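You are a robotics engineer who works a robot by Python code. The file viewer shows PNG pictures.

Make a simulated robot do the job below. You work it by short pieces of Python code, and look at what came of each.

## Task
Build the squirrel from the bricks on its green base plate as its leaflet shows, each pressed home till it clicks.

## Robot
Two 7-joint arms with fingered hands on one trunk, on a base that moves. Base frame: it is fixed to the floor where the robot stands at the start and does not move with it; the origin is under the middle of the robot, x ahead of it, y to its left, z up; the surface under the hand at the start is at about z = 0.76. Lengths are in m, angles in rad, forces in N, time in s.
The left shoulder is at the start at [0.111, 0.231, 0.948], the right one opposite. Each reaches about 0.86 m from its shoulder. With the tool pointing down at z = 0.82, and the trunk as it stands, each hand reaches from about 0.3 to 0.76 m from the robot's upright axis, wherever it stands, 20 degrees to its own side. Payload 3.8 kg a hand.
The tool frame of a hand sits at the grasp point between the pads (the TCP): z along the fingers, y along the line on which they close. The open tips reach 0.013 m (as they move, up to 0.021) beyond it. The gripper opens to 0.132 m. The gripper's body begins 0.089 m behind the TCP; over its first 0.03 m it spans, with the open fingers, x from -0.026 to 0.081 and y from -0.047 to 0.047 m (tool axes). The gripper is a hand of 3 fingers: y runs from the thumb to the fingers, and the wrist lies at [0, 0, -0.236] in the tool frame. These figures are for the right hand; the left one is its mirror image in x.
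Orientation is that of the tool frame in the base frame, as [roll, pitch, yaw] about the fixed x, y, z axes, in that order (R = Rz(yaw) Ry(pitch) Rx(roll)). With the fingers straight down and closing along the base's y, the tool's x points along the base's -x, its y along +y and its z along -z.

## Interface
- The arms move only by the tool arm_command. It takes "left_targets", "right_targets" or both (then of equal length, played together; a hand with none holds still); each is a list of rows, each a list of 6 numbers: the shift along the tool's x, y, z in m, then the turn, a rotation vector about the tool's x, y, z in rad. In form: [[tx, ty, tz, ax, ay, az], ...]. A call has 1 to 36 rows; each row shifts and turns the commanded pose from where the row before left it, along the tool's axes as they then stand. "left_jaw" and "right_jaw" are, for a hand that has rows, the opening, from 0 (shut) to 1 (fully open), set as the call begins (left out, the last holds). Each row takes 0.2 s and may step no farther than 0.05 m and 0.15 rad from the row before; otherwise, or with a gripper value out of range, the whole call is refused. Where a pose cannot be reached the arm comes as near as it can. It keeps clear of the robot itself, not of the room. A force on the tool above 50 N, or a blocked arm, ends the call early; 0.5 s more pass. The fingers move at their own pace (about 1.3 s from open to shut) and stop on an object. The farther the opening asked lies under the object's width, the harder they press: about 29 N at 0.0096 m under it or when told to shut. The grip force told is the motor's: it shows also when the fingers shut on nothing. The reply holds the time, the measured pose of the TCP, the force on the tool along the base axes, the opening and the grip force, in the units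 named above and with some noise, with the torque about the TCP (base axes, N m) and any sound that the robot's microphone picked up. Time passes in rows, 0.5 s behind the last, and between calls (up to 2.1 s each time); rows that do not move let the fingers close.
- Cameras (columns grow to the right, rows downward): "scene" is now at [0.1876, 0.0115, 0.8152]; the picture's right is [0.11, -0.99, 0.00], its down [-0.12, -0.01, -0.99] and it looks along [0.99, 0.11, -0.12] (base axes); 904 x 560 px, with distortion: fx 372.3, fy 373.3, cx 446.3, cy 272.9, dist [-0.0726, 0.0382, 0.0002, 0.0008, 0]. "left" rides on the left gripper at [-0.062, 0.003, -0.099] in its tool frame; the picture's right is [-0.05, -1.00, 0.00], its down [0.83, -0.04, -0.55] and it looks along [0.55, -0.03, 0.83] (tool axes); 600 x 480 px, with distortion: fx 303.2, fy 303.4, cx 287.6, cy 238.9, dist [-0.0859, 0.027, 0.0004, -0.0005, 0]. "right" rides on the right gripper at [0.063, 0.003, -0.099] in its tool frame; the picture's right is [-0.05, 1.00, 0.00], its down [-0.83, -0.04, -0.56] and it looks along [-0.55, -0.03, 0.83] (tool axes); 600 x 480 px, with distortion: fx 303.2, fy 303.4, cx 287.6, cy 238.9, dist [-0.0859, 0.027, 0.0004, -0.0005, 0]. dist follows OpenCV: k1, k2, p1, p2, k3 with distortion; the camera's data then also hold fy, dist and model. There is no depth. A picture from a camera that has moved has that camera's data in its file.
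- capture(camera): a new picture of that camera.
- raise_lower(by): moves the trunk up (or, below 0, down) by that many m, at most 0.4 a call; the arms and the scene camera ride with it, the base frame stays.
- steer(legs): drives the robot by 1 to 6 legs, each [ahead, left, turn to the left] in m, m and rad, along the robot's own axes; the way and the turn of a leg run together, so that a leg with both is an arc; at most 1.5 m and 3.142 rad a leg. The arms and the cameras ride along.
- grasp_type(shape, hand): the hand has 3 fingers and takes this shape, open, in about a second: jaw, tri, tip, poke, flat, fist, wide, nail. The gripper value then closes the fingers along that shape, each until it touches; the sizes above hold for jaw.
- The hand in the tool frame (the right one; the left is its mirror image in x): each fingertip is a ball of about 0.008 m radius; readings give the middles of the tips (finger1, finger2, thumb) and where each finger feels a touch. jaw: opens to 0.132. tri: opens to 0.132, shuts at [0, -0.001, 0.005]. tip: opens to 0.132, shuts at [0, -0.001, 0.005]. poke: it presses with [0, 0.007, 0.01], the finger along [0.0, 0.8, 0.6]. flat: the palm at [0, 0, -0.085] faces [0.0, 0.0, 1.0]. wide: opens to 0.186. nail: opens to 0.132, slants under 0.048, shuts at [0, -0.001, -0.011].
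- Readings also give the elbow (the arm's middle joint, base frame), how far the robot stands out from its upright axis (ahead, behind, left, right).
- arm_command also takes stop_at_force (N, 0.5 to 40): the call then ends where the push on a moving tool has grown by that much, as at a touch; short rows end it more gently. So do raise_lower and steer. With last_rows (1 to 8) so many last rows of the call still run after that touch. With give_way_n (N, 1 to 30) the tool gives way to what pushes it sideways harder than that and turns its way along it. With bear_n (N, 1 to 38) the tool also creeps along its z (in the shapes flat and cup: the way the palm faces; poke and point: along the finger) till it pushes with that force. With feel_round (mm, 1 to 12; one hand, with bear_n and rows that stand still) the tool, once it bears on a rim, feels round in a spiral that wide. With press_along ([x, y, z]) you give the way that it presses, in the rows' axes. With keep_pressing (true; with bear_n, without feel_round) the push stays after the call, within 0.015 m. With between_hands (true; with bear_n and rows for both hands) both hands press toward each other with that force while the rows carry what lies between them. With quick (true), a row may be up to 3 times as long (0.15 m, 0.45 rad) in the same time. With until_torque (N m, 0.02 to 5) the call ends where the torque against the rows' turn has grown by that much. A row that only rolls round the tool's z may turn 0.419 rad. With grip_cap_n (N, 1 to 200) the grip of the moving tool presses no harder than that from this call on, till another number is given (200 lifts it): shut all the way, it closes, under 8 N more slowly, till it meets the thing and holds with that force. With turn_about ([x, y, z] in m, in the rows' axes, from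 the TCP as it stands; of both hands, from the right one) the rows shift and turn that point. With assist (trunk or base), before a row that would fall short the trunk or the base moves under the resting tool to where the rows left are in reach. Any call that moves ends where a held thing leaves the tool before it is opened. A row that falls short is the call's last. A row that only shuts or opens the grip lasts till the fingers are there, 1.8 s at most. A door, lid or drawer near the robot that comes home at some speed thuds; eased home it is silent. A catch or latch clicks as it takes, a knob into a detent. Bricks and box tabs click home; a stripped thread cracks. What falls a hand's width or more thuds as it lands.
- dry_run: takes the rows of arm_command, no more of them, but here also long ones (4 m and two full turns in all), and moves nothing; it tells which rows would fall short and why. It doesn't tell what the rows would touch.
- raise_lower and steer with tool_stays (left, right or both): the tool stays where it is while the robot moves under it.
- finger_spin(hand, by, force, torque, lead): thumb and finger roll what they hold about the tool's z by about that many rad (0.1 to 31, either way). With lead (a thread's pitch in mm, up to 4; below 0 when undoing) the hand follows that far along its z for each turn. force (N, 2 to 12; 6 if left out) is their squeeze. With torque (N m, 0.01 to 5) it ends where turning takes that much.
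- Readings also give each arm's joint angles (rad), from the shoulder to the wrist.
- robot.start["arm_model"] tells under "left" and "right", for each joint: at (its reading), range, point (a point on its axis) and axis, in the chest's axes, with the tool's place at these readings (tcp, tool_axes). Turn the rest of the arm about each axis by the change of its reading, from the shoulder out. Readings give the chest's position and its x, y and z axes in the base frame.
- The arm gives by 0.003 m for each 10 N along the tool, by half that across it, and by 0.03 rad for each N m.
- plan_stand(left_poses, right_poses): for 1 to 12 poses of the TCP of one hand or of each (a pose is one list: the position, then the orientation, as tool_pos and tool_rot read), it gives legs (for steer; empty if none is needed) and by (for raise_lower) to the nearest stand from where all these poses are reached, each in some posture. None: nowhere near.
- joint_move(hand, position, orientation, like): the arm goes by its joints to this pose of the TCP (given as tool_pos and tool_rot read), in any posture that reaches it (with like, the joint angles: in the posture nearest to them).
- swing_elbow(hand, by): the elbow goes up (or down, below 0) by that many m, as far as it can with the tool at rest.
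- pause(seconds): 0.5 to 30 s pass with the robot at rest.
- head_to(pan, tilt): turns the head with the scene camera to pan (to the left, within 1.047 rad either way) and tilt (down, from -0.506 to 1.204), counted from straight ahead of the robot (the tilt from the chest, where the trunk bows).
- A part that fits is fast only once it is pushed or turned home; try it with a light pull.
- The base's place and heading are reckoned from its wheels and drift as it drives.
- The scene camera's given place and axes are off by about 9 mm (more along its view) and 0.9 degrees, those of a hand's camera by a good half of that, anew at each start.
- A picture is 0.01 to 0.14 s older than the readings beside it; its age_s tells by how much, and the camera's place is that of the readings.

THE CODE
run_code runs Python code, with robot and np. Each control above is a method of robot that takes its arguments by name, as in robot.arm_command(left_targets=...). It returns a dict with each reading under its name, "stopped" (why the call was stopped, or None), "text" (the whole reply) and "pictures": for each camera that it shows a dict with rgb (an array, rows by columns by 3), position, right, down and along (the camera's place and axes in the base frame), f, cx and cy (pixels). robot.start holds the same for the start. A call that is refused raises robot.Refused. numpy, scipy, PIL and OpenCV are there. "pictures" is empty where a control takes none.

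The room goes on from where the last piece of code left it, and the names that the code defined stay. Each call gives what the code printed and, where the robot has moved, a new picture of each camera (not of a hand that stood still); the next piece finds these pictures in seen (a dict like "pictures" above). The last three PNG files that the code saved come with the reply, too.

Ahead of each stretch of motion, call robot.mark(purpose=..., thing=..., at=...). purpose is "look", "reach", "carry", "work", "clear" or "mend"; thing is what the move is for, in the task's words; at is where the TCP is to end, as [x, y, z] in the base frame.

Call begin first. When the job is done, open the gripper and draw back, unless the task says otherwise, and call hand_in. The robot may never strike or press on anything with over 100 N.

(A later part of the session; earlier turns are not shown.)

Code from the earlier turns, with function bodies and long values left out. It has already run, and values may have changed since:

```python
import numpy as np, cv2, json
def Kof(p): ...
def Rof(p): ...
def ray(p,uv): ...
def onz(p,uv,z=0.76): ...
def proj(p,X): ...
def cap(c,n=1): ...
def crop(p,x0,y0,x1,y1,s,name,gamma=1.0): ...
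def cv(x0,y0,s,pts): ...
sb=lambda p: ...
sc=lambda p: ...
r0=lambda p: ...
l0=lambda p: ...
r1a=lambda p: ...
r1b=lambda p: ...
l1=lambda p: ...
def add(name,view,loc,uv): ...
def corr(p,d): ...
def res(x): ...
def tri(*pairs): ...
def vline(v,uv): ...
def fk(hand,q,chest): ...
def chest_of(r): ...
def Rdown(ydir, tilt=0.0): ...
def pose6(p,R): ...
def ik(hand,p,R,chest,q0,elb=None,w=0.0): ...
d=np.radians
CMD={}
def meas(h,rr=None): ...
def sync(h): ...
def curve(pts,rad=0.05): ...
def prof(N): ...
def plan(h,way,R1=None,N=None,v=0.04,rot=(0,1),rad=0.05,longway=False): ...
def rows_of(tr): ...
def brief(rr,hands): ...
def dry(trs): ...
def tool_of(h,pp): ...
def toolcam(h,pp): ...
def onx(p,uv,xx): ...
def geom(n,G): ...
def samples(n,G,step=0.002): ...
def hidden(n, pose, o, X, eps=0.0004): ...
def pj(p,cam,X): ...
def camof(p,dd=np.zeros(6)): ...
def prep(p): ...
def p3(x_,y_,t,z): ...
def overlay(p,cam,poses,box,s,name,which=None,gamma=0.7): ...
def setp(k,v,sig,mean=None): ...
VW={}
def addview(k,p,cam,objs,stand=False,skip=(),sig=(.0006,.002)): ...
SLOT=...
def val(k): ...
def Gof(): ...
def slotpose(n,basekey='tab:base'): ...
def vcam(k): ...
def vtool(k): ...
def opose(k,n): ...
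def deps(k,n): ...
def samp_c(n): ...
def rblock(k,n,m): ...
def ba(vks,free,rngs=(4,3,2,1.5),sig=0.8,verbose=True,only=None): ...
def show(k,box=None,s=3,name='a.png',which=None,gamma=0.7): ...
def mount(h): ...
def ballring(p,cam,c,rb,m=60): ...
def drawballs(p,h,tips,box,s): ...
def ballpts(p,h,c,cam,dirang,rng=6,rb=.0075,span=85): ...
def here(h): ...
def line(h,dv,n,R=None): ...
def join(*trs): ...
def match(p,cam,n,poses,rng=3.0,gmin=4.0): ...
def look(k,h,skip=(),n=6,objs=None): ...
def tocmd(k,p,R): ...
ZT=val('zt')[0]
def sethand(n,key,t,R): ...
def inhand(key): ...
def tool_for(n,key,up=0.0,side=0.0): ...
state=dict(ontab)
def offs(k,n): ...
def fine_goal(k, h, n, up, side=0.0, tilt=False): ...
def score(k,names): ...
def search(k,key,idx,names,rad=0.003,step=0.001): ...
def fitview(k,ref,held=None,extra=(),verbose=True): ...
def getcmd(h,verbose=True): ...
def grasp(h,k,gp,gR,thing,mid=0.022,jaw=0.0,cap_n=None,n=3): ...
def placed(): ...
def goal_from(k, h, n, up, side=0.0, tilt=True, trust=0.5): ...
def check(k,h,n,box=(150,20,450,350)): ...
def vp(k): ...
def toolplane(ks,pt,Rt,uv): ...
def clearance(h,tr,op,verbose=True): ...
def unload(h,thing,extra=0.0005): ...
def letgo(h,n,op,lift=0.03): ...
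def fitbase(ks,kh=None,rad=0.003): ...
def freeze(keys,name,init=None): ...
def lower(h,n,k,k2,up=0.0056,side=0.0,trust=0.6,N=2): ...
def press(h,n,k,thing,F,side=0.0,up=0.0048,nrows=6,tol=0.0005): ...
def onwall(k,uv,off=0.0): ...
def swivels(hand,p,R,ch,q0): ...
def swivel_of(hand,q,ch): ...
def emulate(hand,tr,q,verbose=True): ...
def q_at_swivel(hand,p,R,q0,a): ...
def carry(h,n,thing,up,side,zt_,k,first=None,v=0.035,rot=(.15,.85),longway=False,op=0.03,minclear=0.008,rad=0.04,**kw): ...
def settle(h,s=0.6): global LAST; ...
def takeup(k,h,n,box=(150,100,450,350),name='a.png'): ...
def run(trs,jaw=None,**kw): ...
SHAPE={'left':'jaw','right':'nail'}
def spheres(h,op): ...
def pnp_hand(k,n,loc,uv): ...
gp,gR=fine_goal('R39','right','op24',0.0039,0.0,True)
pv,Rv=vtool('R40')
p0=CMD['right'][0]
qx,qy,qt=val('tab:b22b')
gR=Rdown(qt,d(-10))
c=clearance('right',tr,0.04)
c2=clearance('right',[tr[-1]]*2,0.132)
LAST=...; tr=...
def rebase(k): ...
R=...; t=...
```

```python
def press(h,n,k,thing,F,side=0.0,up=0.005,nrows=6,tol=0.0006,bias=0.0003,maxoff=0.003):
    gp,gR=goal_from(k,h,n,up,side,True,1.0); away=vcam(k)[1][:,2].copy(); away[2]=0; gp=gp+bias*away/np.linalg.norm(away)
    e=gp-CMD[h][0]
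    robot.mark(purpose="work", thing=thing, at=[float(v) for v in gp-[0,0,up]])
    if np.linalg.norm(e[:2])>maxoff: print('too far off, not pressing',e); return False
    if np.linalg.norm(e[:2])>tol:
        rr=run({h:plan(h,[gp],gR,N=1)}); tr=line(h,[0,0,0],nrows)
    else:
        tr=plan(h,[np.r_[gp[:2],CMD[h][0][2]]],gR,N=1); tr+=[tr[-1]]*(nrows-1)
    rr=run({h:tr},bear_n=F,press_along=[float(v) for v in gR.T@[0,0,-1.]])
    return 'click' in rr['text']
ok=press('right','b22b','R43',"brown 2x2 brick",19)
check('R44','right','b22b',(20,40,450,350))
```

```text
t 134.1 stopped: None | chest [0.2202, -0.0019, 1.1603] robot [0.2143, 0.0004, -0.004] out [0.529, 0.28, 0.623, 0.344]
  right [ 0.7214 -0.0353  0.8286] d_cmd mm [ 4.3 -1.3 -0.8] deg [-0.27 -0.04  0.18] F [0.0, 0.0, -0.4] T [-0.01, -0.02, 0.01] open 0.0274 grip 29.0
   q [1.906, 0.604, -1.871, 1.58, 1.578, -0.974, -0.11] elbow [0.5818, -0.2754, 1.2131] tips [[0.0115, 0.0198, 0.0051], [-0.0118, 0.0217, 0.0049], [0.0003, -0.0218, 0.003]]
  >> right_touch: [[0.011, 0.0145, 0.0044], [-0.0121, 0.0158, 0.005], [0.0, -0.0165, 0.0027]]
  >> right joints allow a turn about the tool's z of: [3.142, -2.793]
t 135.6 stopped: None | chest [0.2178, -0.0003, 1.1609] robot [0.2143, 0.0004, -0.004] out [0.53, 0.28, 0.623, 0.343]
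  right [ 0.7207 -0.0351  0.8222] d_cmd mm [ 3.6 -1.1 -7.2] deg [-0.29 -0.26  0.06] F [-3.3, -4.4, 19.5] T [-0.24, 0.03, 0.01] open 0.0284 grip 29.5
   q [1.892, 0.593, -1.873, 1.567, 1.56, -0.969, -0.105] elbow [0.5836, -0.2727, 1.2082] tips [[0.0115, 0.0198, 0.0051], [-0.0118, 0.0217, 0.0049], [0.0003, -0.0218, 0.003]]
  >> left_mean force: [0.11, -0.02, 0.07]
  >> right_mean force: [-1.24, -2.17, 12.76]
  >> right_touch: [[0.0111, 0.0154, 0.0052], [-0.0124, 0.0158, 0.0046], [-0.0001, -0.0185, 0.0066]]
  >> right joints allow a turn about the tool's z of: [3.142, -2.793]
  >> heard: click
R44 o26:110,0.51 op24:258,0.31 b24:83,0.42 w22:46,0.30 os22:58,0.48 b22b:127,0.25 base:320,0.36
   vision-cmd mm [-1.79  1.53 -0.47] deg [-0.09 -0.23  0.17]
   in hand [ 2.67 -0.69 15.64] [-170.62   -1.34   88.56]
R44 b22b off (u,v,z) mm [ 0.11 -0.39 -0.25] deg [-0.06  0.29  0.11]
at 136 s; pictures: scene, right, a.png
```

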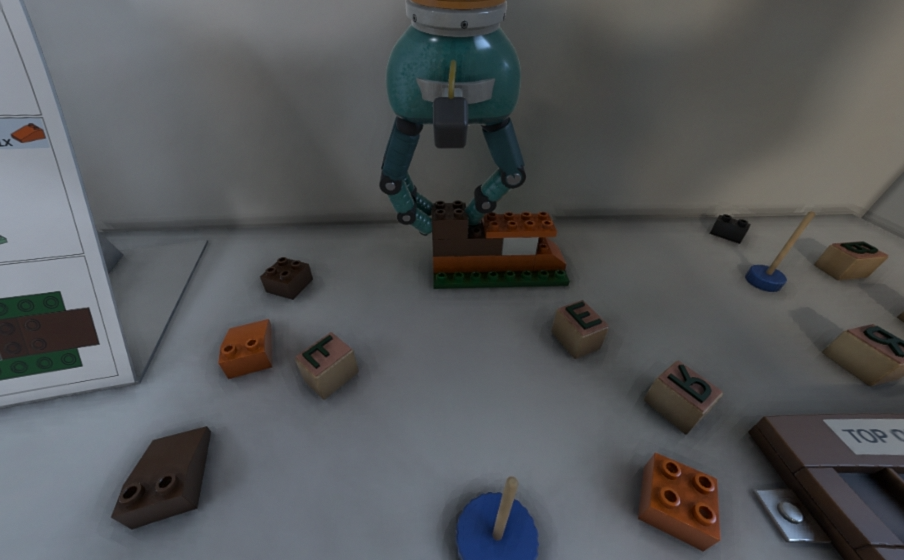

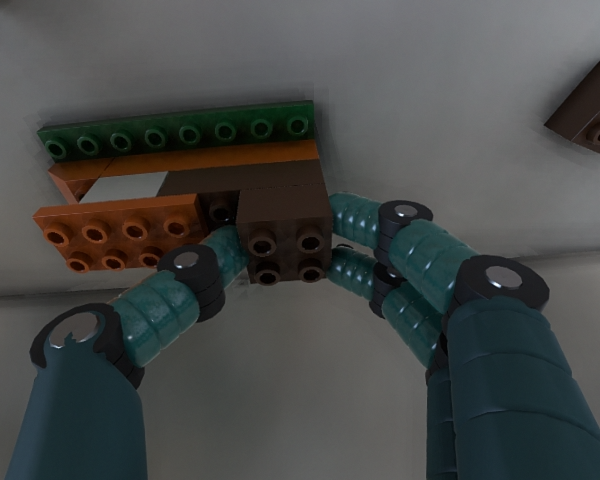

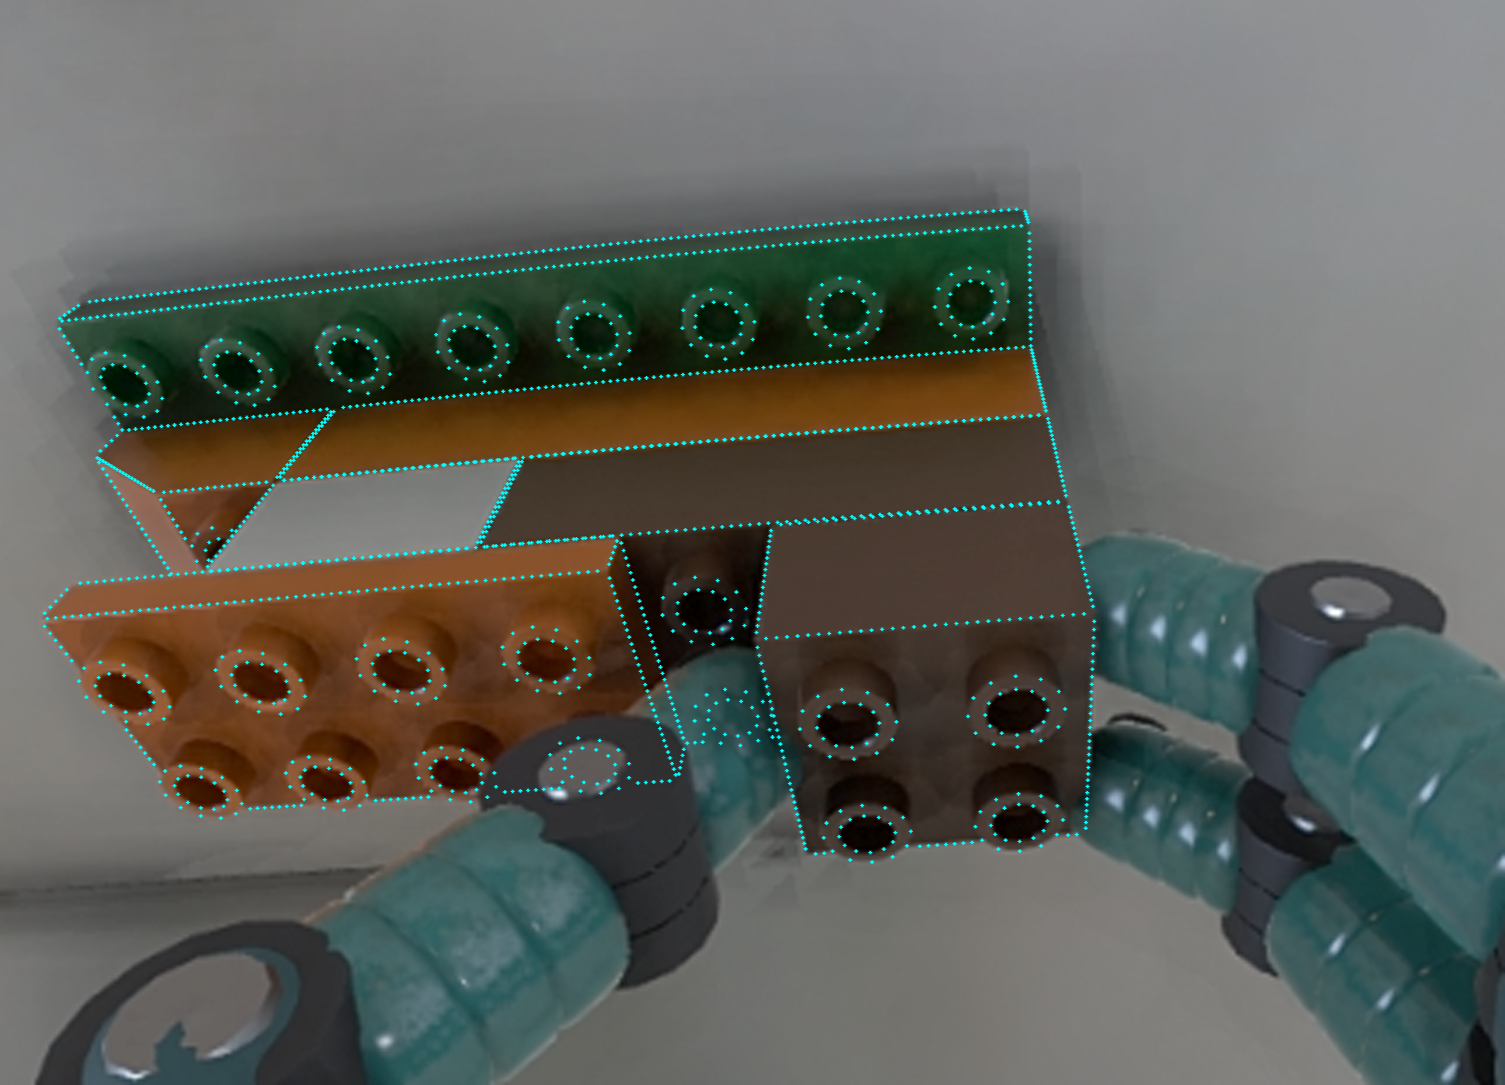

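```python
show('S41',(600,330,904,560),4.5,'a.png',gamma=0.6)
t,R=p3(*val('tab:o22'),ZT)
print('R block bottom',(onz(vp('S41'),[(646,399),(689,433),(719,410)],ZT)-t)@R*1000)
print('R block top',(onz(vp('S41'),[(681,362),(724,393),(697,417),(655,386)],ZT+0.028)-t)@R*1000)
q=np.array(LAST['right_joint angles']); ch=chest_of(LAST); sv=CMD['right']; CMD['right']=(sv[0]+[0,0,0.02],sv[1])
for yd in(-33.5,56.5,146.5):
    tr=plan('right',[[0.66,-0.07,0.86],[t[0],t[1],0.86],[t[0],t[1],0.78]],Rdown(d(yd)),rot=(0,.8))
    print(yd); clearance('right',tr,0.045); emulate('right',tr,q); dry({'right':tr})
CMD['right']=sv
```

```text
R block bottom [[ 19.615  -66.8814   0.    ]
 [ -8.3503 -53.0791   0.    ]
 [-26.6728 -80.9513   0.    ]]
R block top [[  7.927  -84.7054  28.    ]
 [-17.3941 -70.8244  28.    ]
 [ -2.085  -44.723   28.    ]
 [ 22.3455 -56.242   28.    ]]
-33.5
clear mm: back wall 59 right wall 368 sticks 61 rows 21
  end q [ 1.76  0.88 -2.01  2.34  1.1  -1.    2.52] elbow [ 0.554 -0.373  1.189] swivel 28 min elbow-wall mm 105 end 115
every row is in reach
right fingertips at the last pose, as now bent (base frame): [[0.518, -0.139, 0.738], [0.505, -0.16, 0.738], [0.476, -0.126, 0.74]]
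56.5
clear mm: back wall 59 right wall 355 sticks 40 rows 11
  end q [ 1.79  0.87 -2.04  2.34  1.1  -0.97  0.97] elbow [ 0.556 -0.367  1.196] swivel 30 min elbow-wall mm 111 end 121
every row is in reach
right fingertips at the last pose, as now bent (base frame): [[0.496, -0.115, 0.738], [0.516, -0.127, 0.738], [0.482, -0.157, 0.74]]
146.5
clear mm: back wall 59 right wall 343 sticks 52 rows 12
  end q [ 1.81  0.86 -2.07  2.34  1.1  -0.95 -0.59] elbow [ 0.558 -0.363  1.201] swivel 31 min elbow-wall mm 114 end 126
every row is in reach
right fingertips at the last pose, as now bent (base frame): [[0.471, -0.137, 0.738], [0.484, -0.116, 0.738], [0.513, -0.15, 0.74]]
at 136 s; pictures: scene, a.png
```

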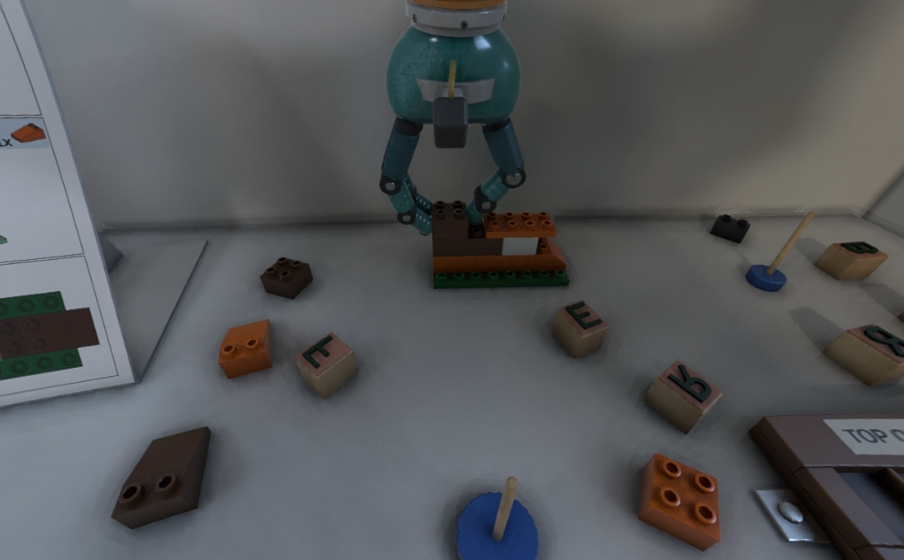

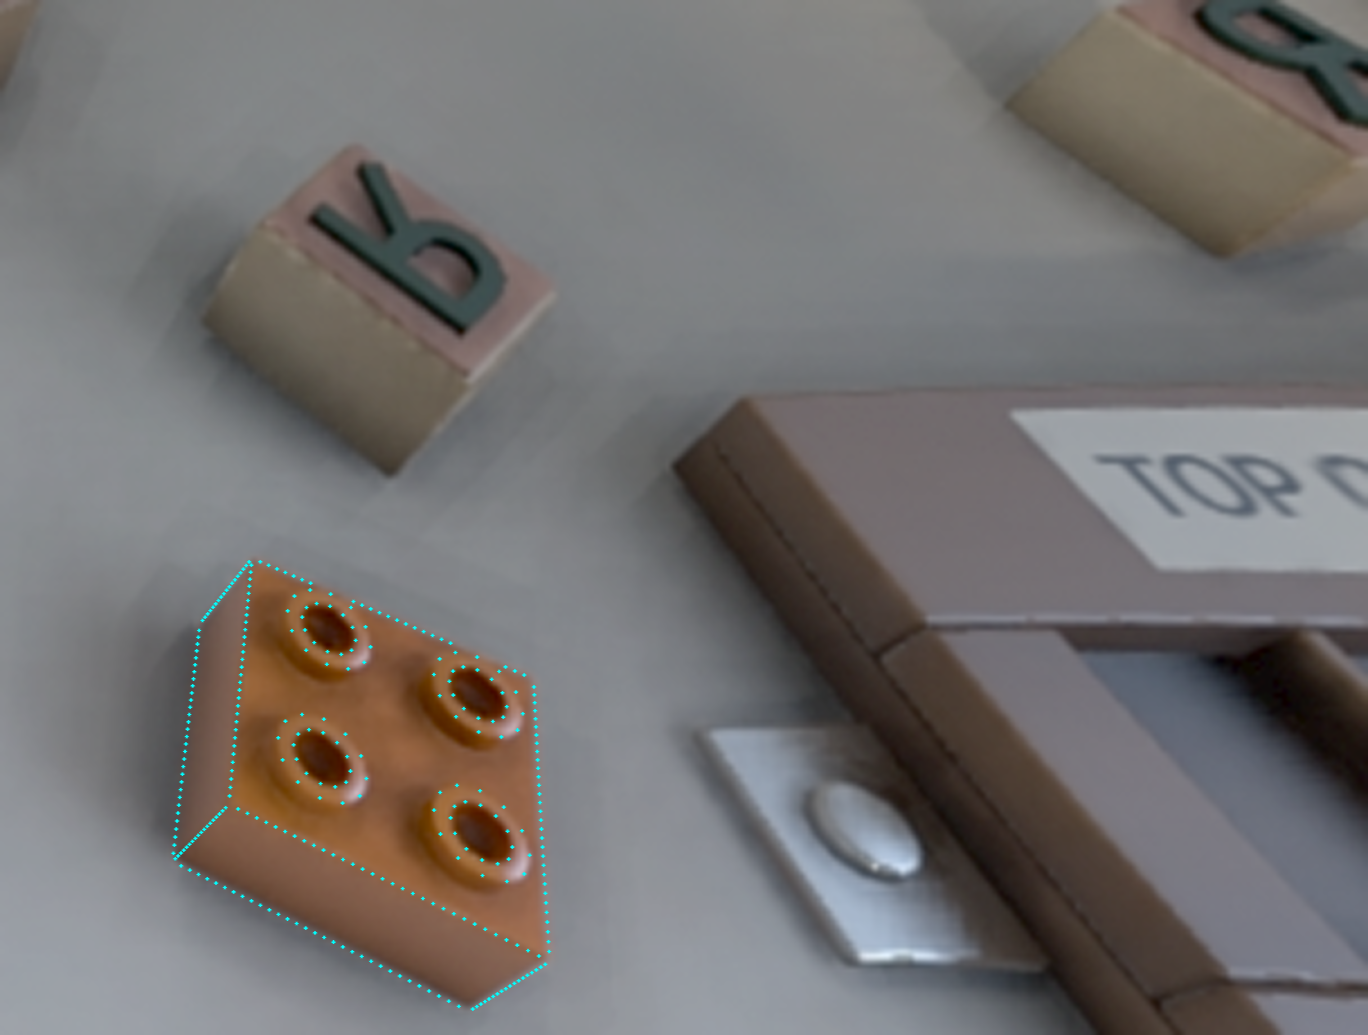

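```python
unload('right',"brown 2x2 brick",0.0008)
p0=CMD['right'][0]; ub=p3(*val('tab:base'),0)[1][:,0]
rr=run({'right':join(line('right',ub*0.0007,1),[None]+[(p0+ub*0.0007+[0,0,z],CMD['right'][1]) for z in(0.005,0.018,0.03)])},jaw={'right':0.036}); state['b22b']='mod:base'
qx,qy,qt=val('tab:o22'); gR=Rdown(qt)
tr=plan('right',[[0.66,-0.06,0.85],[qx+0.01,qy+0.003,0.832],[qx,qy,0.812]],gR,v=0.035,rot=(0,.7),rad=0.04); tr+=[tr[-1]]
c=clearance('right',tr,0.046); o=emulate('right',tr,LAST['right_joint angles'])
robot.mark(purpose="reach", thing="orange 2x2 brick", at=[float(qx),float(qy),0.78])
if c.min()>0.008:
    rr=run({'right':tr},jaw={'right':0.046}); settle('right',0.5)
    look('R45','right',objs=state); look('S45','scene',objs=state); fitbase('S45')
    VW['R45']['cmd']=meas('right'); M=fitview('R45',['o22']); show('R45',None,2)
```

```text
aim right [ 0.7197 -0.0351  0.8128] - tracked mm [  2.6  -1.1 -16.6]
t 136.3 stopped: None | chest [0.2192, -0.0013, 1.1598] robot [0.2143, 0.0005, -0.002] out [0.529, 0.28, 0.622, 0.345]
  right [ 0.7193 -0.036   0.8241] d_cmd mm [ 2.2 -2.   1.1] deg [-0.17 -0.22  0.25] F [0.9, 0.7, -1.2] T [0.04, 0.0, 0.04] open 0.0283 grip 28.7
   q [1.897, 0.602, -1.869, 1.581, 1.557, -0.97, -0.096] elbow [0.5825, -0.2755, 1.2093] tips [[0.0115, 0.0198, 0.0051], [-0.0118, 0.0217, 0.0049], [0.0003, -0.0218, 0.003]]
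  >> right_touch: [[0.0109, 0.0145, 0.0051], [-0.0118, 0.0157, 0.0042], [-0.0001, -0.0162, 0.0028]]
  >> right joints allow a turn about the tool's z of: [3.142, -2.793]
t 138.1 stopped: None | chest [0.2192, -0.0012, 1.1601] robot [0.2143, 0.0004, -0.004] out [0.53, 0.28, 0.623, 0.352]
  right [ 0.7202 -0.0349  0.8544] d_cmd mm [ 3.  -1.6  1.4] deg [-0.1   0.01  0.15] F [0.3, 0.4, -0.1] T [-0.03, 0.0, -0.01] open 0.035 grip 0.2
   q [1.934, 0.639, -1.831, 1.607, 1.604, -1.019, -0.124] elbow [0.5757, -0.281, 1.2254] tips [[0.0123, 0.0259, 0.0056], [-0.0117, 0.0255, 0.005], [0.0002, -0.0269, 0.0033]]
  >> right joints allow a turn about the tool's z of: [3.142, -2.793]
clear mm: back wall 59 right wall 355 sticks 46 rows 12
  end q [ 1.86  0.92 -2.01  2.4   1.19 -0.99  0.94] elbow [ 0.55  -0.375  1.22 ] swivel 29 min elbow-wall mm 113 end 113
t 140.8 stopped: None | chest [0.2191, -0.0011, 1.1602] robot [0.2143, 0.0004, -0.004] out [0.404, 0.28, 0.623, 0.447]
  right [ 0.4951 -0.1381  0.8102] d_cmd mm [ 3.4 -1.3 -1.8] deg [-0.07 -0.16  0.04] F [-0.3, -0.3, 0.1] T [-0.02, 0.01, 0.0] open 0.0446 grip 0.0
   q [1.866, 0.916, -2.018, 2.395, 1.189, -0.986, 0.939] elbow [0.5515, -0.3708, 1.2253] tips [[0.0123, 0.0303, 0.006], [-0.0123, 0.0316, 0.005], [-0.0004, -0.0321, 0.0038]]
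  >> right joints allow a turn about the tool's z of: [2.269, -4.363]
base [ 0.7156 -0.0824  1.502 ] moved [ 0.2 -0.5 -6.1] S45/o26:84,0.32 S45/op24:202,0.28 S45/b24:91,0.31 S45/w22:47,0.23 S45/os22:75,0.27 S45/b22b:109,0.27 S45/base:222,0.26
R45 o22:180,0.23
   vision-cmd mm [-0.94 -0.28  0.18] deg [ 0.08  0.08 -0.13]
at 141 s; pictures: scene, right, a.png
```

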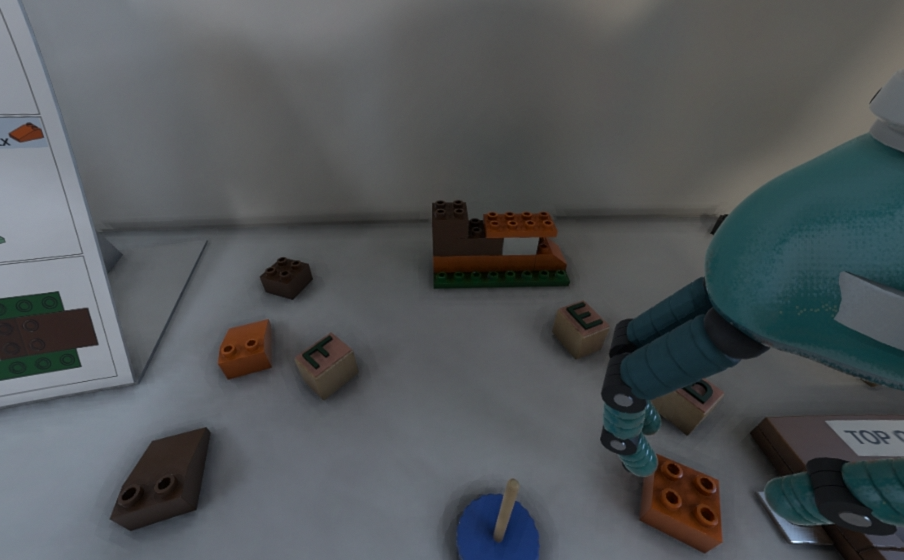

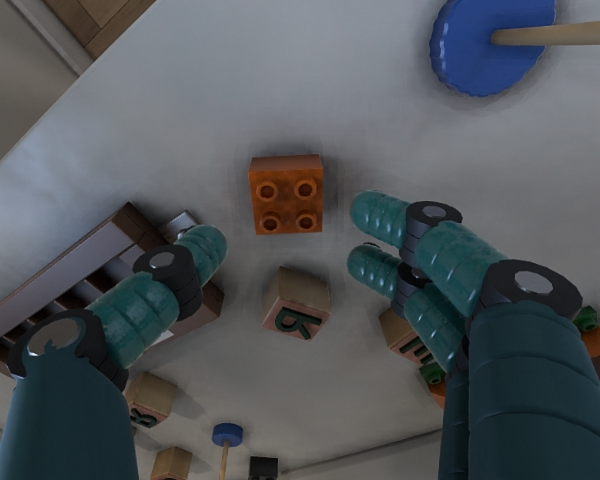

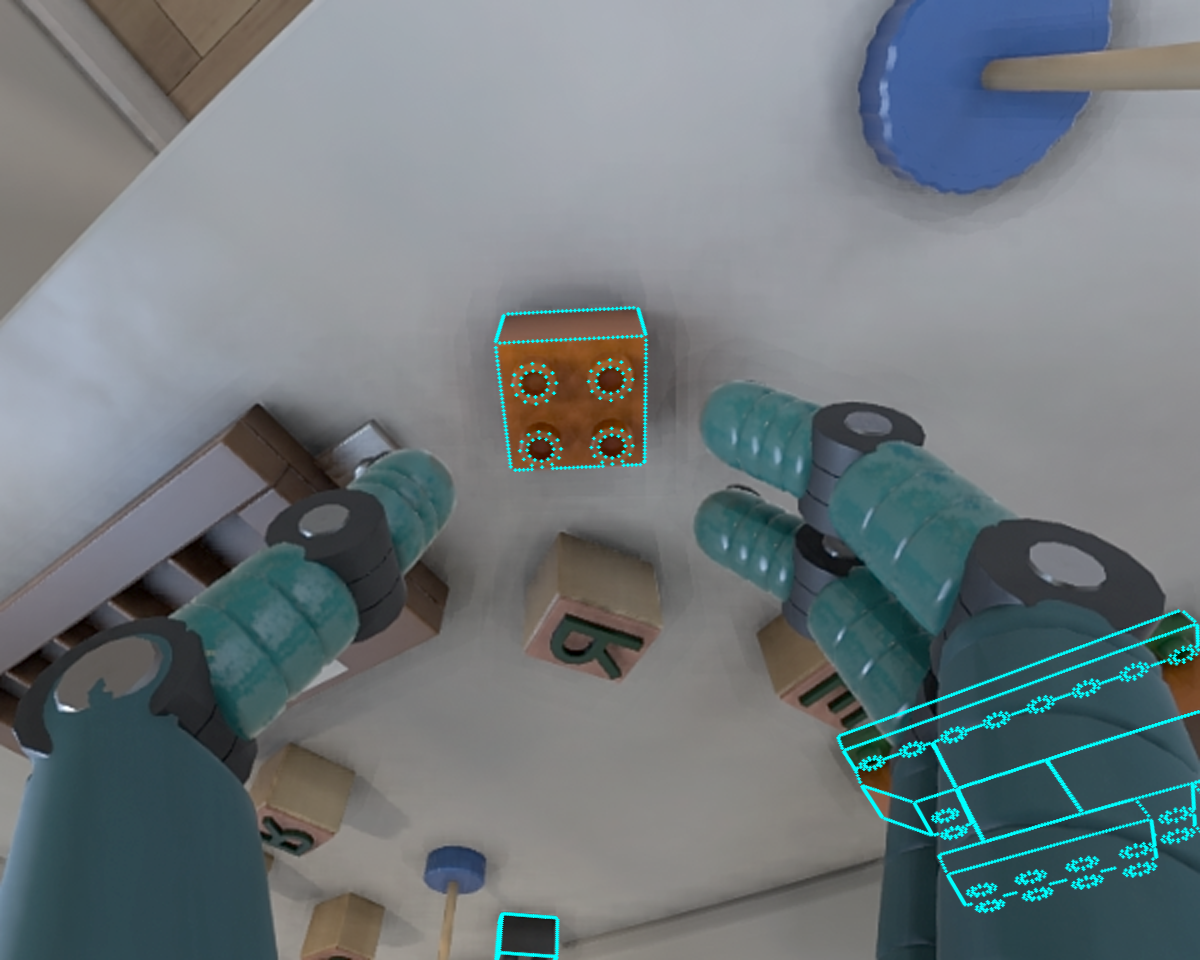

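```python
rebase('R45'); SLOT['o22']=(3.5,2,1,-np.pi/2)
if grasp('right','R45',np.array([qx,qy,ZT+0.0125])-gR@[0,0.0,0.0047],gR,"orange 2x2 brick"):
    t,R=takeup('R46','right','o22',name='b.png')
    if abs(t[0])<.007 and abs(t[1])<.005 and 0.012<t[2]<0.023:
        p0=CMD['right'][0]
        if carry('right','o22',"orange 2x2 brick",0.0075,0.0,0.858,'R47',first=[[p0[0],p0[1],0.835],[0.58,-0.115,0.855]],rad=0.035,v=0.035,rot=(.25,.85)):
            settle('right',0.5); look('R47','right',objs=state)
            M=fitview('R47',placed(),'o22'); show('R47',(150,20,450,350),3.5)
```

```text
t 143.3 stopped: None | chest [0.2191, -0.0012, 1.1602] robot [0.2143, 0.0004, -0.004] out [0.413, 0.28, 0.623, 0.441]
  right [ 0.4935 -0.1368  0.7804] d_cmd mm [1.8 0.  1.9] deg [-0.12 -0.12  0.04] F [0.2, -0.1, 0.3] T [0.01, 0.0, 0.02] open 0.0446 grip 0.0
   q [1.784, 0.867, -2.033, 2.346, 1.1, -0.981, 0.97] elbow [0.5577, -0.3662, 1.1918] tips [[0.0123, 0.0303, 0.006], [-0.0123, 0.0316, 0.005], [-0.0004, -0.0321, 0.0038]]
  >> right joints allow a turn about the tool's z of: [2.269, -4.538]
t 144.8 stopped: None | chest [0.2191, -0.0012, 1.1602] robot [0.2143, 0.0004, -0.004] out [0.414, 0.28, 0.623, 0.441]
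  right [ 0.4912 -0.1375  0.7791] d_cmd mm [-0.5 -0.7  0.6] deg [-0.12 -0.12  0.04] F [-0.2, 0.1, -0.2] T [-0.01, -0.02, -0.03] open 0.0264 grip 29.0
   q [1.782, 0.867, -2.035, 2.344, 1.098, -0.981, 0.972] elbow [0.5585, -0.368, 1.1922] tips [[0.0123, 0.0202, 0.0054], [-0.0116, 0.0224, 0.0048], [-0.0001, -0.0211, 0.0041]]
  >> left_mean force: [-0.11, -0.04, 0.0]
  >> right_mean force: [0.0, -0.03, 0.04]
  >> right_touch: [[0.0115, 0.0155, 0.0044], [-0.012, 0.0168, 0.0059], [0.0002, -0.0148, 0.0036]]
  >> right joints allow a turn about the tool's z of: [2.269, -4.538]
   in hand [-0.16  0.45 17.57] [179.82  -0.86  88.94] [(154, np.float64(0.22))]
[ 0.7149 -0.0822  0.8376] [179.1469  -0.1994  84.9988]
clear mm: back wall 26 right wall 357 sticks 41 rows 16
  end q [ 1.88  0.71 -1.85  1.54  1.76 -1.05  1.23] elbow [ 0.574 -0.308  1.215] swivel 29 min elbow-wall mm 113 end 181
t 148.3 stopped: None | chest [0.2197, -0.001, 1.1601] robot [0.2143, 0.0004, -0.004] out [0.561, 0.28, 0.623, 0.383]
  right [ 0.7156 -0.0811  0.8417] d_cmd mm [0.7 1.1 4.1] deg [-0.03 -0.04  0.49] F [-0.2, 0.4, 0.2] T [0.03, 0.01, -0.05] open 0.0266 grip 29.1
   q [1.876, 0.71, -1.833, 1.55, 1.752, -1.063, 1.232] elbow [0.5728, -0.3078, 1.2129] tips [[0.0123, 0.0202, 0.0054], [-0.0116, 0.0224, 0.0048], [-0.0001, -0.0211, 0.0041]]
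  >> right_touch: [[0.0112, 0.0156, 0.0053], [-0.0122, 0.0172, 0.0055], [0.0001, -0.0147, 0.0051]]
  >> right joints allow a turn about the tool's z of: [2.269, -4.189]
R47 o26:46,0.27 o22:158,0.24 op24:81,0.28 b24:82,0.25 b22b:185,0.29 base:290,0.46
   vision-cmd mm [-1.41  1.68  2.37] deg [ 0.31 -0.31  0.38]
   in hand [-0.71  0.45 17.99] [179.39  -0.69  88.84]
R47 o22 off (u,v,z) mm [1.14 1.43 9.45] deg [-0.46  0.1   0.47]
at 149 s; pictures: scene, right, b.png, a.png
```

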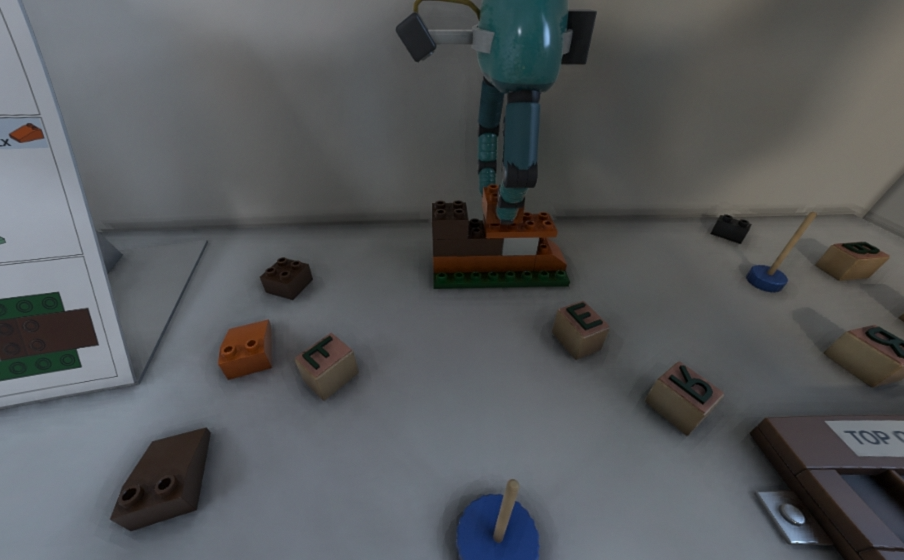

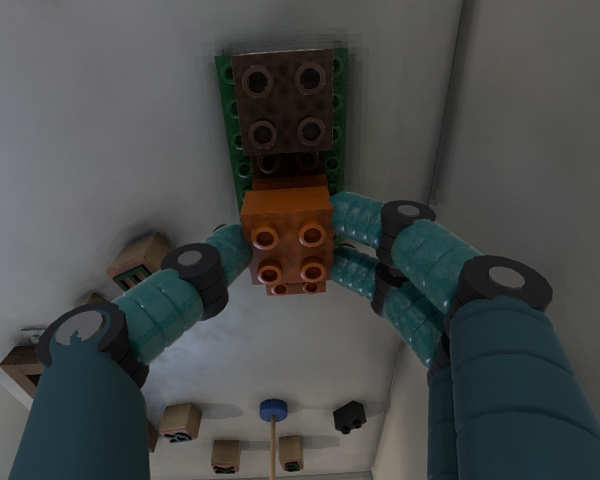

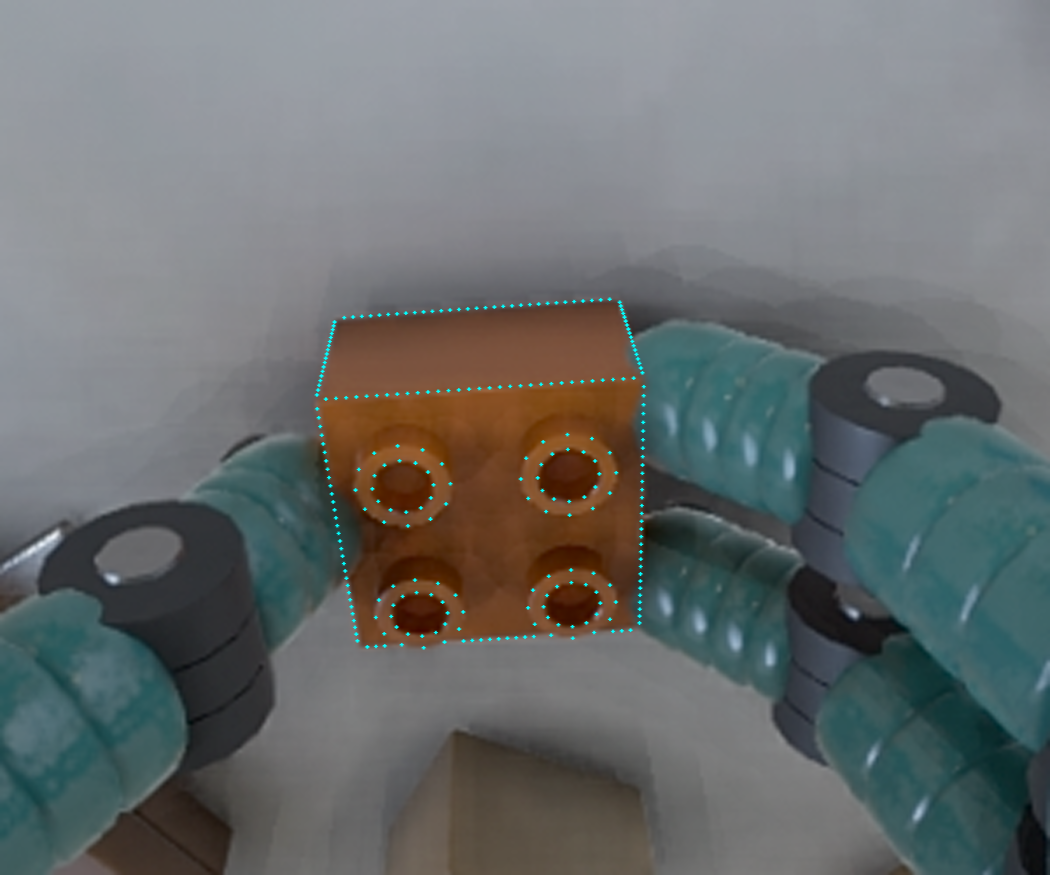

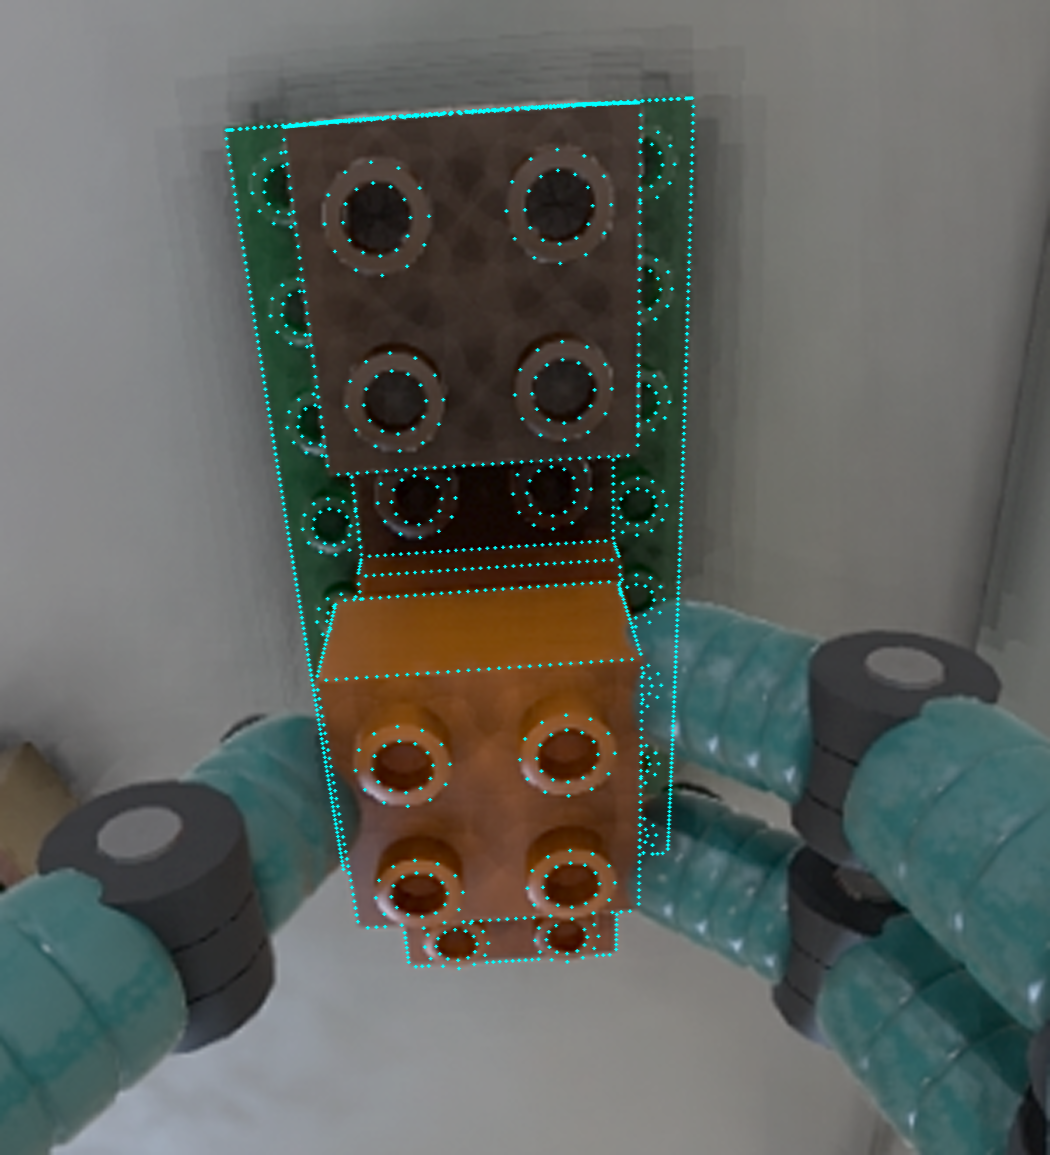

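```python
import inspect
print(state)
print(SLOT)
print(meas('right'))
```

```text
{'o26': 'mod:base', 'o22': 'hand:o22', 'op24': 'mod:base', 'b24': 'mod:base', 'k12': 'tab:k12', 'w22': 'mod:base', 'os23': 'tab:os23', 'bs23': 'tab:bs23', 'os22': 'mod:base', 'b22a': 'tab:b22a', 'b22b': 'mod:base', 't22': 'tab:t22', 'base': 'tab:base'}
{'o26': (4.5, 0, 0, 0), 'os22': (0.5, 0, 0, 3.141592653589793), 'b24': (5.5, 1, 0, 0), 'w22': (2.5, 1, 0, 0), 'op24': (2.5, 2, 0, 0), 'b22b': (6.5, 2, 0, 0), 't22': (1.5, 2, 1, 0), 'o22': (3.5, 2, 1, -1.5707963267948966), 'b22a': (6.5, 3, 0, 0), 'os23': (3, 3, 1, 3.141592653589793), 'k12': (4, 4, 1, 0), 'bs23': (7, 4, 0, 0.0)}
(array([ 0.7156, -0.0813,  0.8419]), array([[ 0.0787,  0.9968,  0.0158],
       [ 0.9969, -0.0788,  0.0018],
       [ 0.003 ,  0.0156, -0.9999]]))
at 149 s; pictures: none, as the robot has not moved
```

```python
gp,gR=goal_from('R47','right','o22',0.005,0,True,1.0); print(gp, CMD['right'][0], gp-CMD['right'][0])
show('R47',(150,20,450,350),3.5)
```

```text
[ 0.7164 -0.0835  0.8331] [ 0.7149 -0.0822  0.8376] [ 0.0015 -0.0013 -0.0044]
at 149 s; pictures: a.png
```

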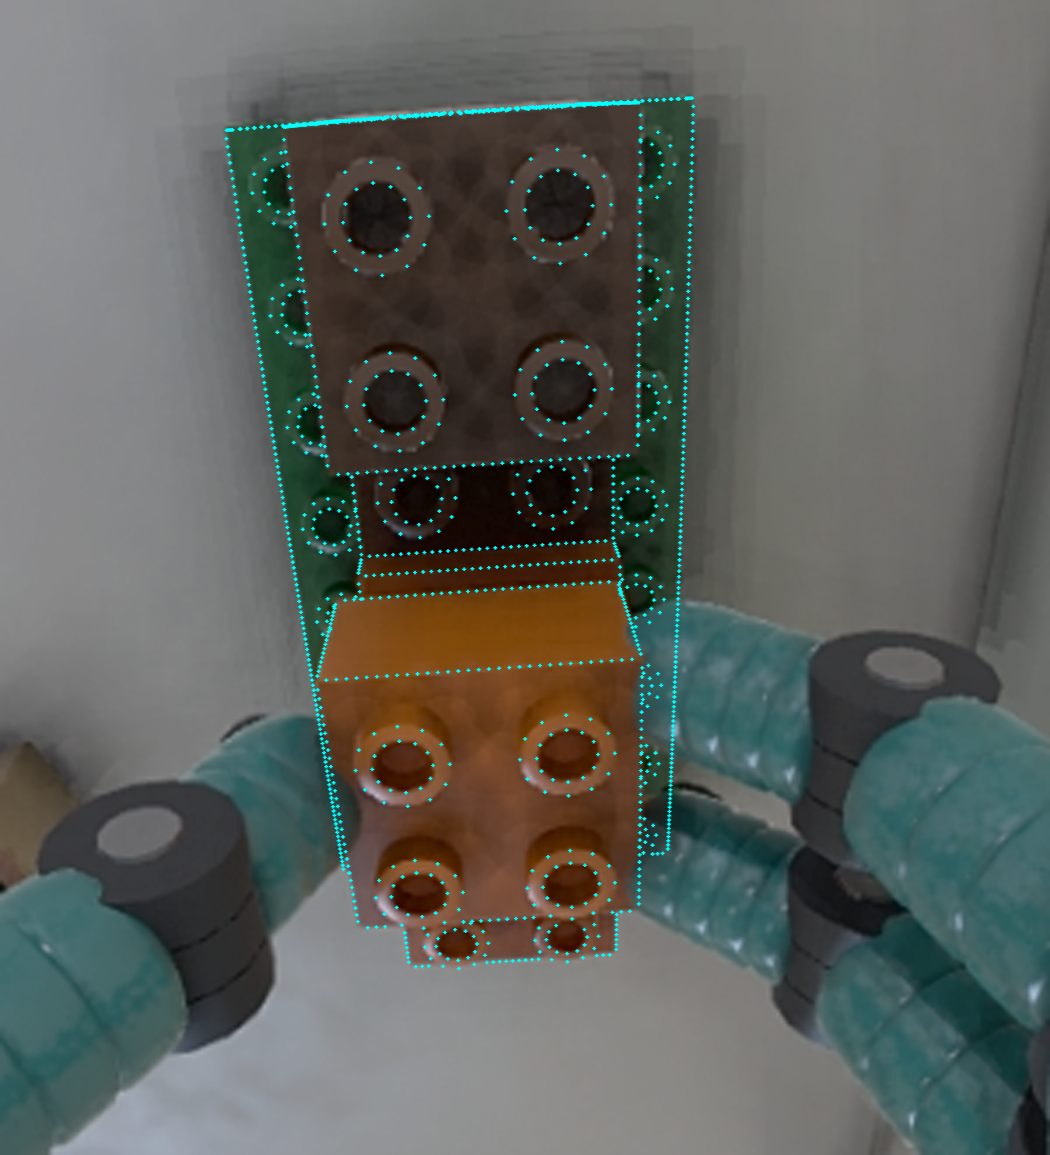

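```python
lower('right','o22','R47','R48',up=0.0056,trust=0.8)
show('R48',(150,20,450,350),3.5)
gp,gR=goal_from('R48','right','o22',0.005,0,True,1.0); print(gp-CMD['right'][0])
```

```text
t 149.5 stopped: None | chest [0.2197, -0.0011, 1.1601] robot [0.2143, 0.0004, -0.004] out [0.563, 0.28, 0.623, 0.384]
  right [ 0.7165 -0.0832  0.8365] d_cmd mm [ 0.4 -0.   2.3] deg [-0.   -0.05  0.39] F [0.4, 0.1, 0.1] T [0.0, 0.04, -0.04] open 0.0266 grip 28.8
   q [1.866, 0.707, -1.831, 1.532, 1.759, -1.065, 1.223] elbow [0.5761, -0.3111, 1.2094] tips [[0.0123, 0.0202, 0.0054], [-0.0116, 0.0224, 0.0048], [-0.0001, -0.0211, 0.0041]]
  >> right_touch: [[0.0114, 0.0161, 0.0049], [-0.0121, 0.0167, 0.0052], [-0.0002, -0.0142, 0.0038]]
  >> right joints allow a turn about the tool's z of: [2.269, -4.189]
R48 o26:46,0.25 o22:155,0.24 op24:91,0.32 b24:77,0.26 b22b:187,0.29 base:273,0.31
   vision-cmd mm [-1.05  1.95  2.12] deg [ 0.07 -0.22  0.4 ]
   in hand [-0.74  0.46 18.01] [179.34  -0.65  88.84]
R48 o22 off (u,v,z) mm [ 0.51 -0.03  5.81] deg [0.04 0.3  0.03]
[-0.0001 -0.0006 -0.0008]
at 150 s; pictures: scene, right, a.png
```

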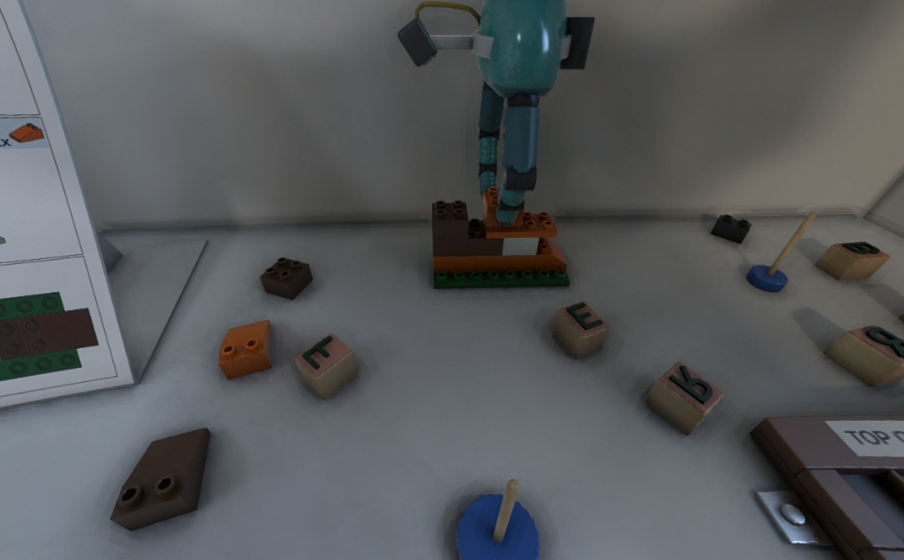

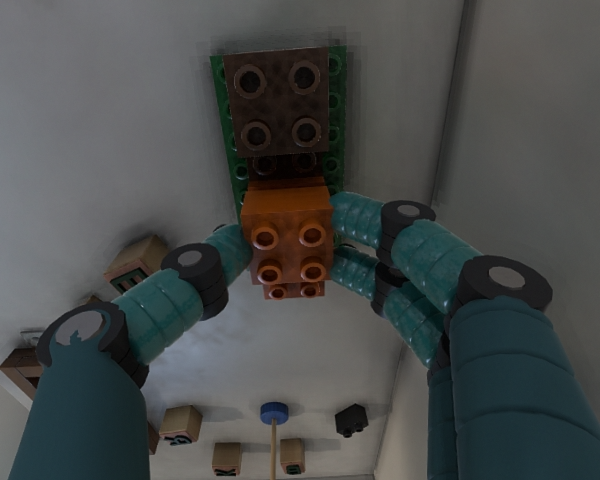

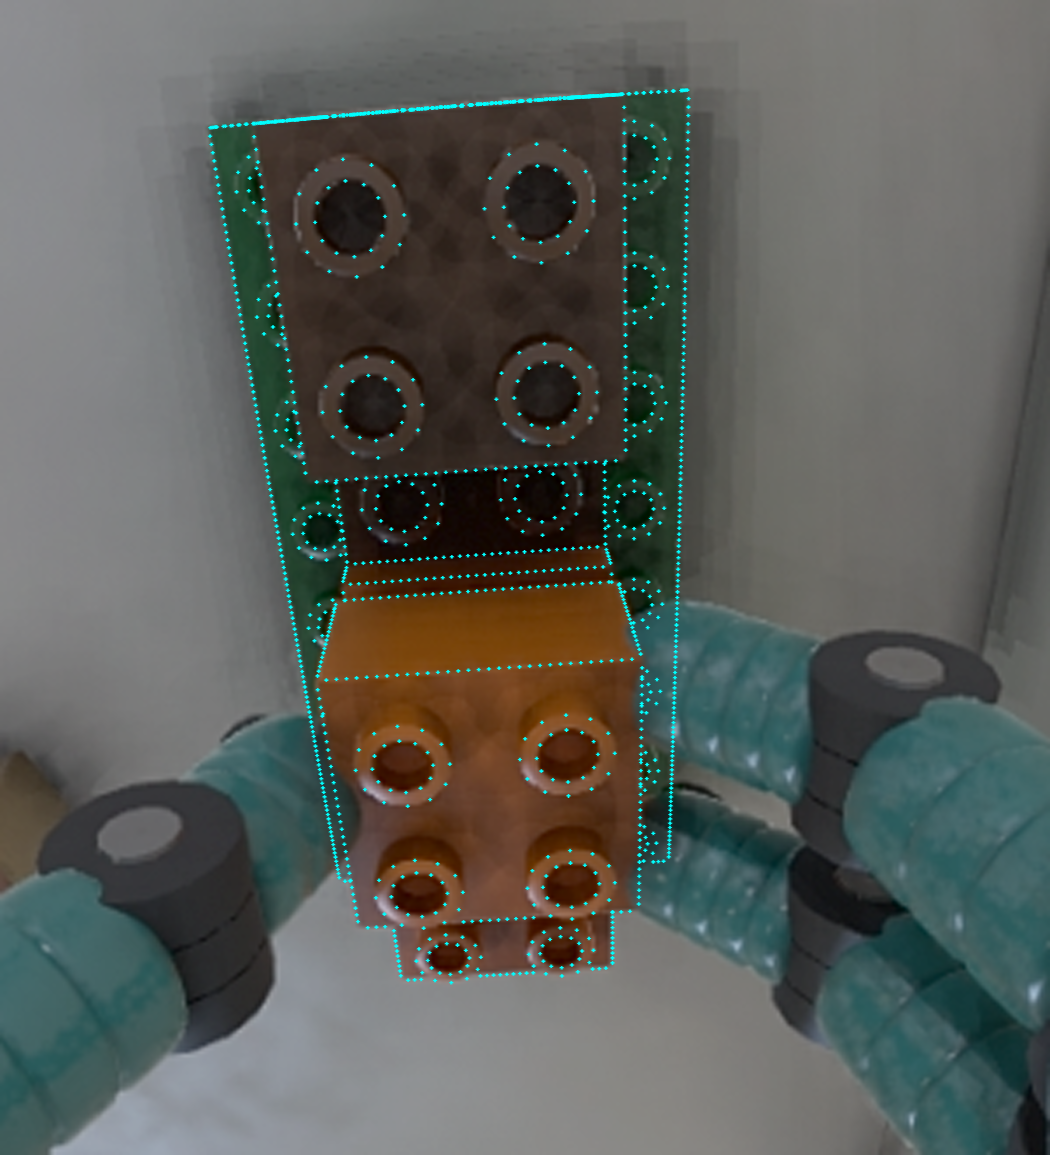

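```python
ok=press('right','o22','R48',"orange 2x2 brick",19); print(ok)
check('R49','right','o22')
```

```text
t 150.0 stopped: None | chest [0.221, -0.0008, 1.161] robot [0.2143, 0.0004, -0.004] out [0.563, 0.28, 0.623, 0.383]
  right [ 0.7165 -0.0825  0.8356] d_cmd mm [0.5 1.6 2.2] deg [0.05 0.04 0.48] F [0.1, 0.4, -0.2] T [-0.04, -0.06, -0.01] open 0.0266 grip 28.6
   q [1.878, 0.709, -1.85, 1.538, 1.772, -1.044, 1.222] elbow [0.5765, -0.3108, 1.214] tips [[0.0123, 0.0202, 0.0054], [-0.0116, 0.0224, 0.0048], [-0.0001, -0.0211, 0.0041]]
  >> right_touch: [[0.0109, 0.0156, 0.0056], [-0.0123, 0.0171, 0.0044], [0.0003, -0.014, 0.0037]]
  >> right joints allow a turn about the tool's z of: [2.269, -4.189]
t 151.6 stopped: None | chest [0.2176, -0.0001, 1.1604] robot [0.2143, 0.0004, -0.004] out [0.563, 0.28, 0.622, 0.384]
  right [ 0.7166 -0.0823  0.8293] d_cmd mm [ 0.6  1.8 -4.1] deg [ 0.25 -0.27  0.42] F [-3.8, -4.3, 19.1] T [-0.02, 0.0, 0.01] open 0.0279 grip 29.7
   q [1.862, 0.703, -1.848, 1.531, 1.758, -1.035, 1.222] elbow [0.5768, -0.3107, 1.209] tips [[0.0123, 0.0202, 0.0054], [-0.0125, 0.0215, 0.0044], [-0.0007, -0.0211, 0.0027]]
  >> left_mean force: [-0.08, -0.06, 0.29]
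  >> right_mean force: [-2.49, -2.55, 14.1]
  >> right_touch: [[0.0102, 0.0155, 0.0046], [-0.0117, 0.0175, 0.0042], [0.0001, -0.0153, 0.0036]]
  >> right joints allow a turn about the tool's z of: [2.269, -4.189]
  >> heard: click
True
R49 o22:141,0.22 op24:92,0.33 b24:24,0.45 b22b:162,0.26 base:222,0.28
   vision-cmd mm [-1.67  0.14 -1.07] deg [-0.07 -0.2  -0.02]
   in hand [-0.74  0.46 16.18] [178.87  -0.64  88.96]
R49 o22 off (u,v,z) mm [-0.33 -0.04 -0.45] deg [-0.25  0.34 -0.13]
at 152 s; pictures: scene, right, a.png
```

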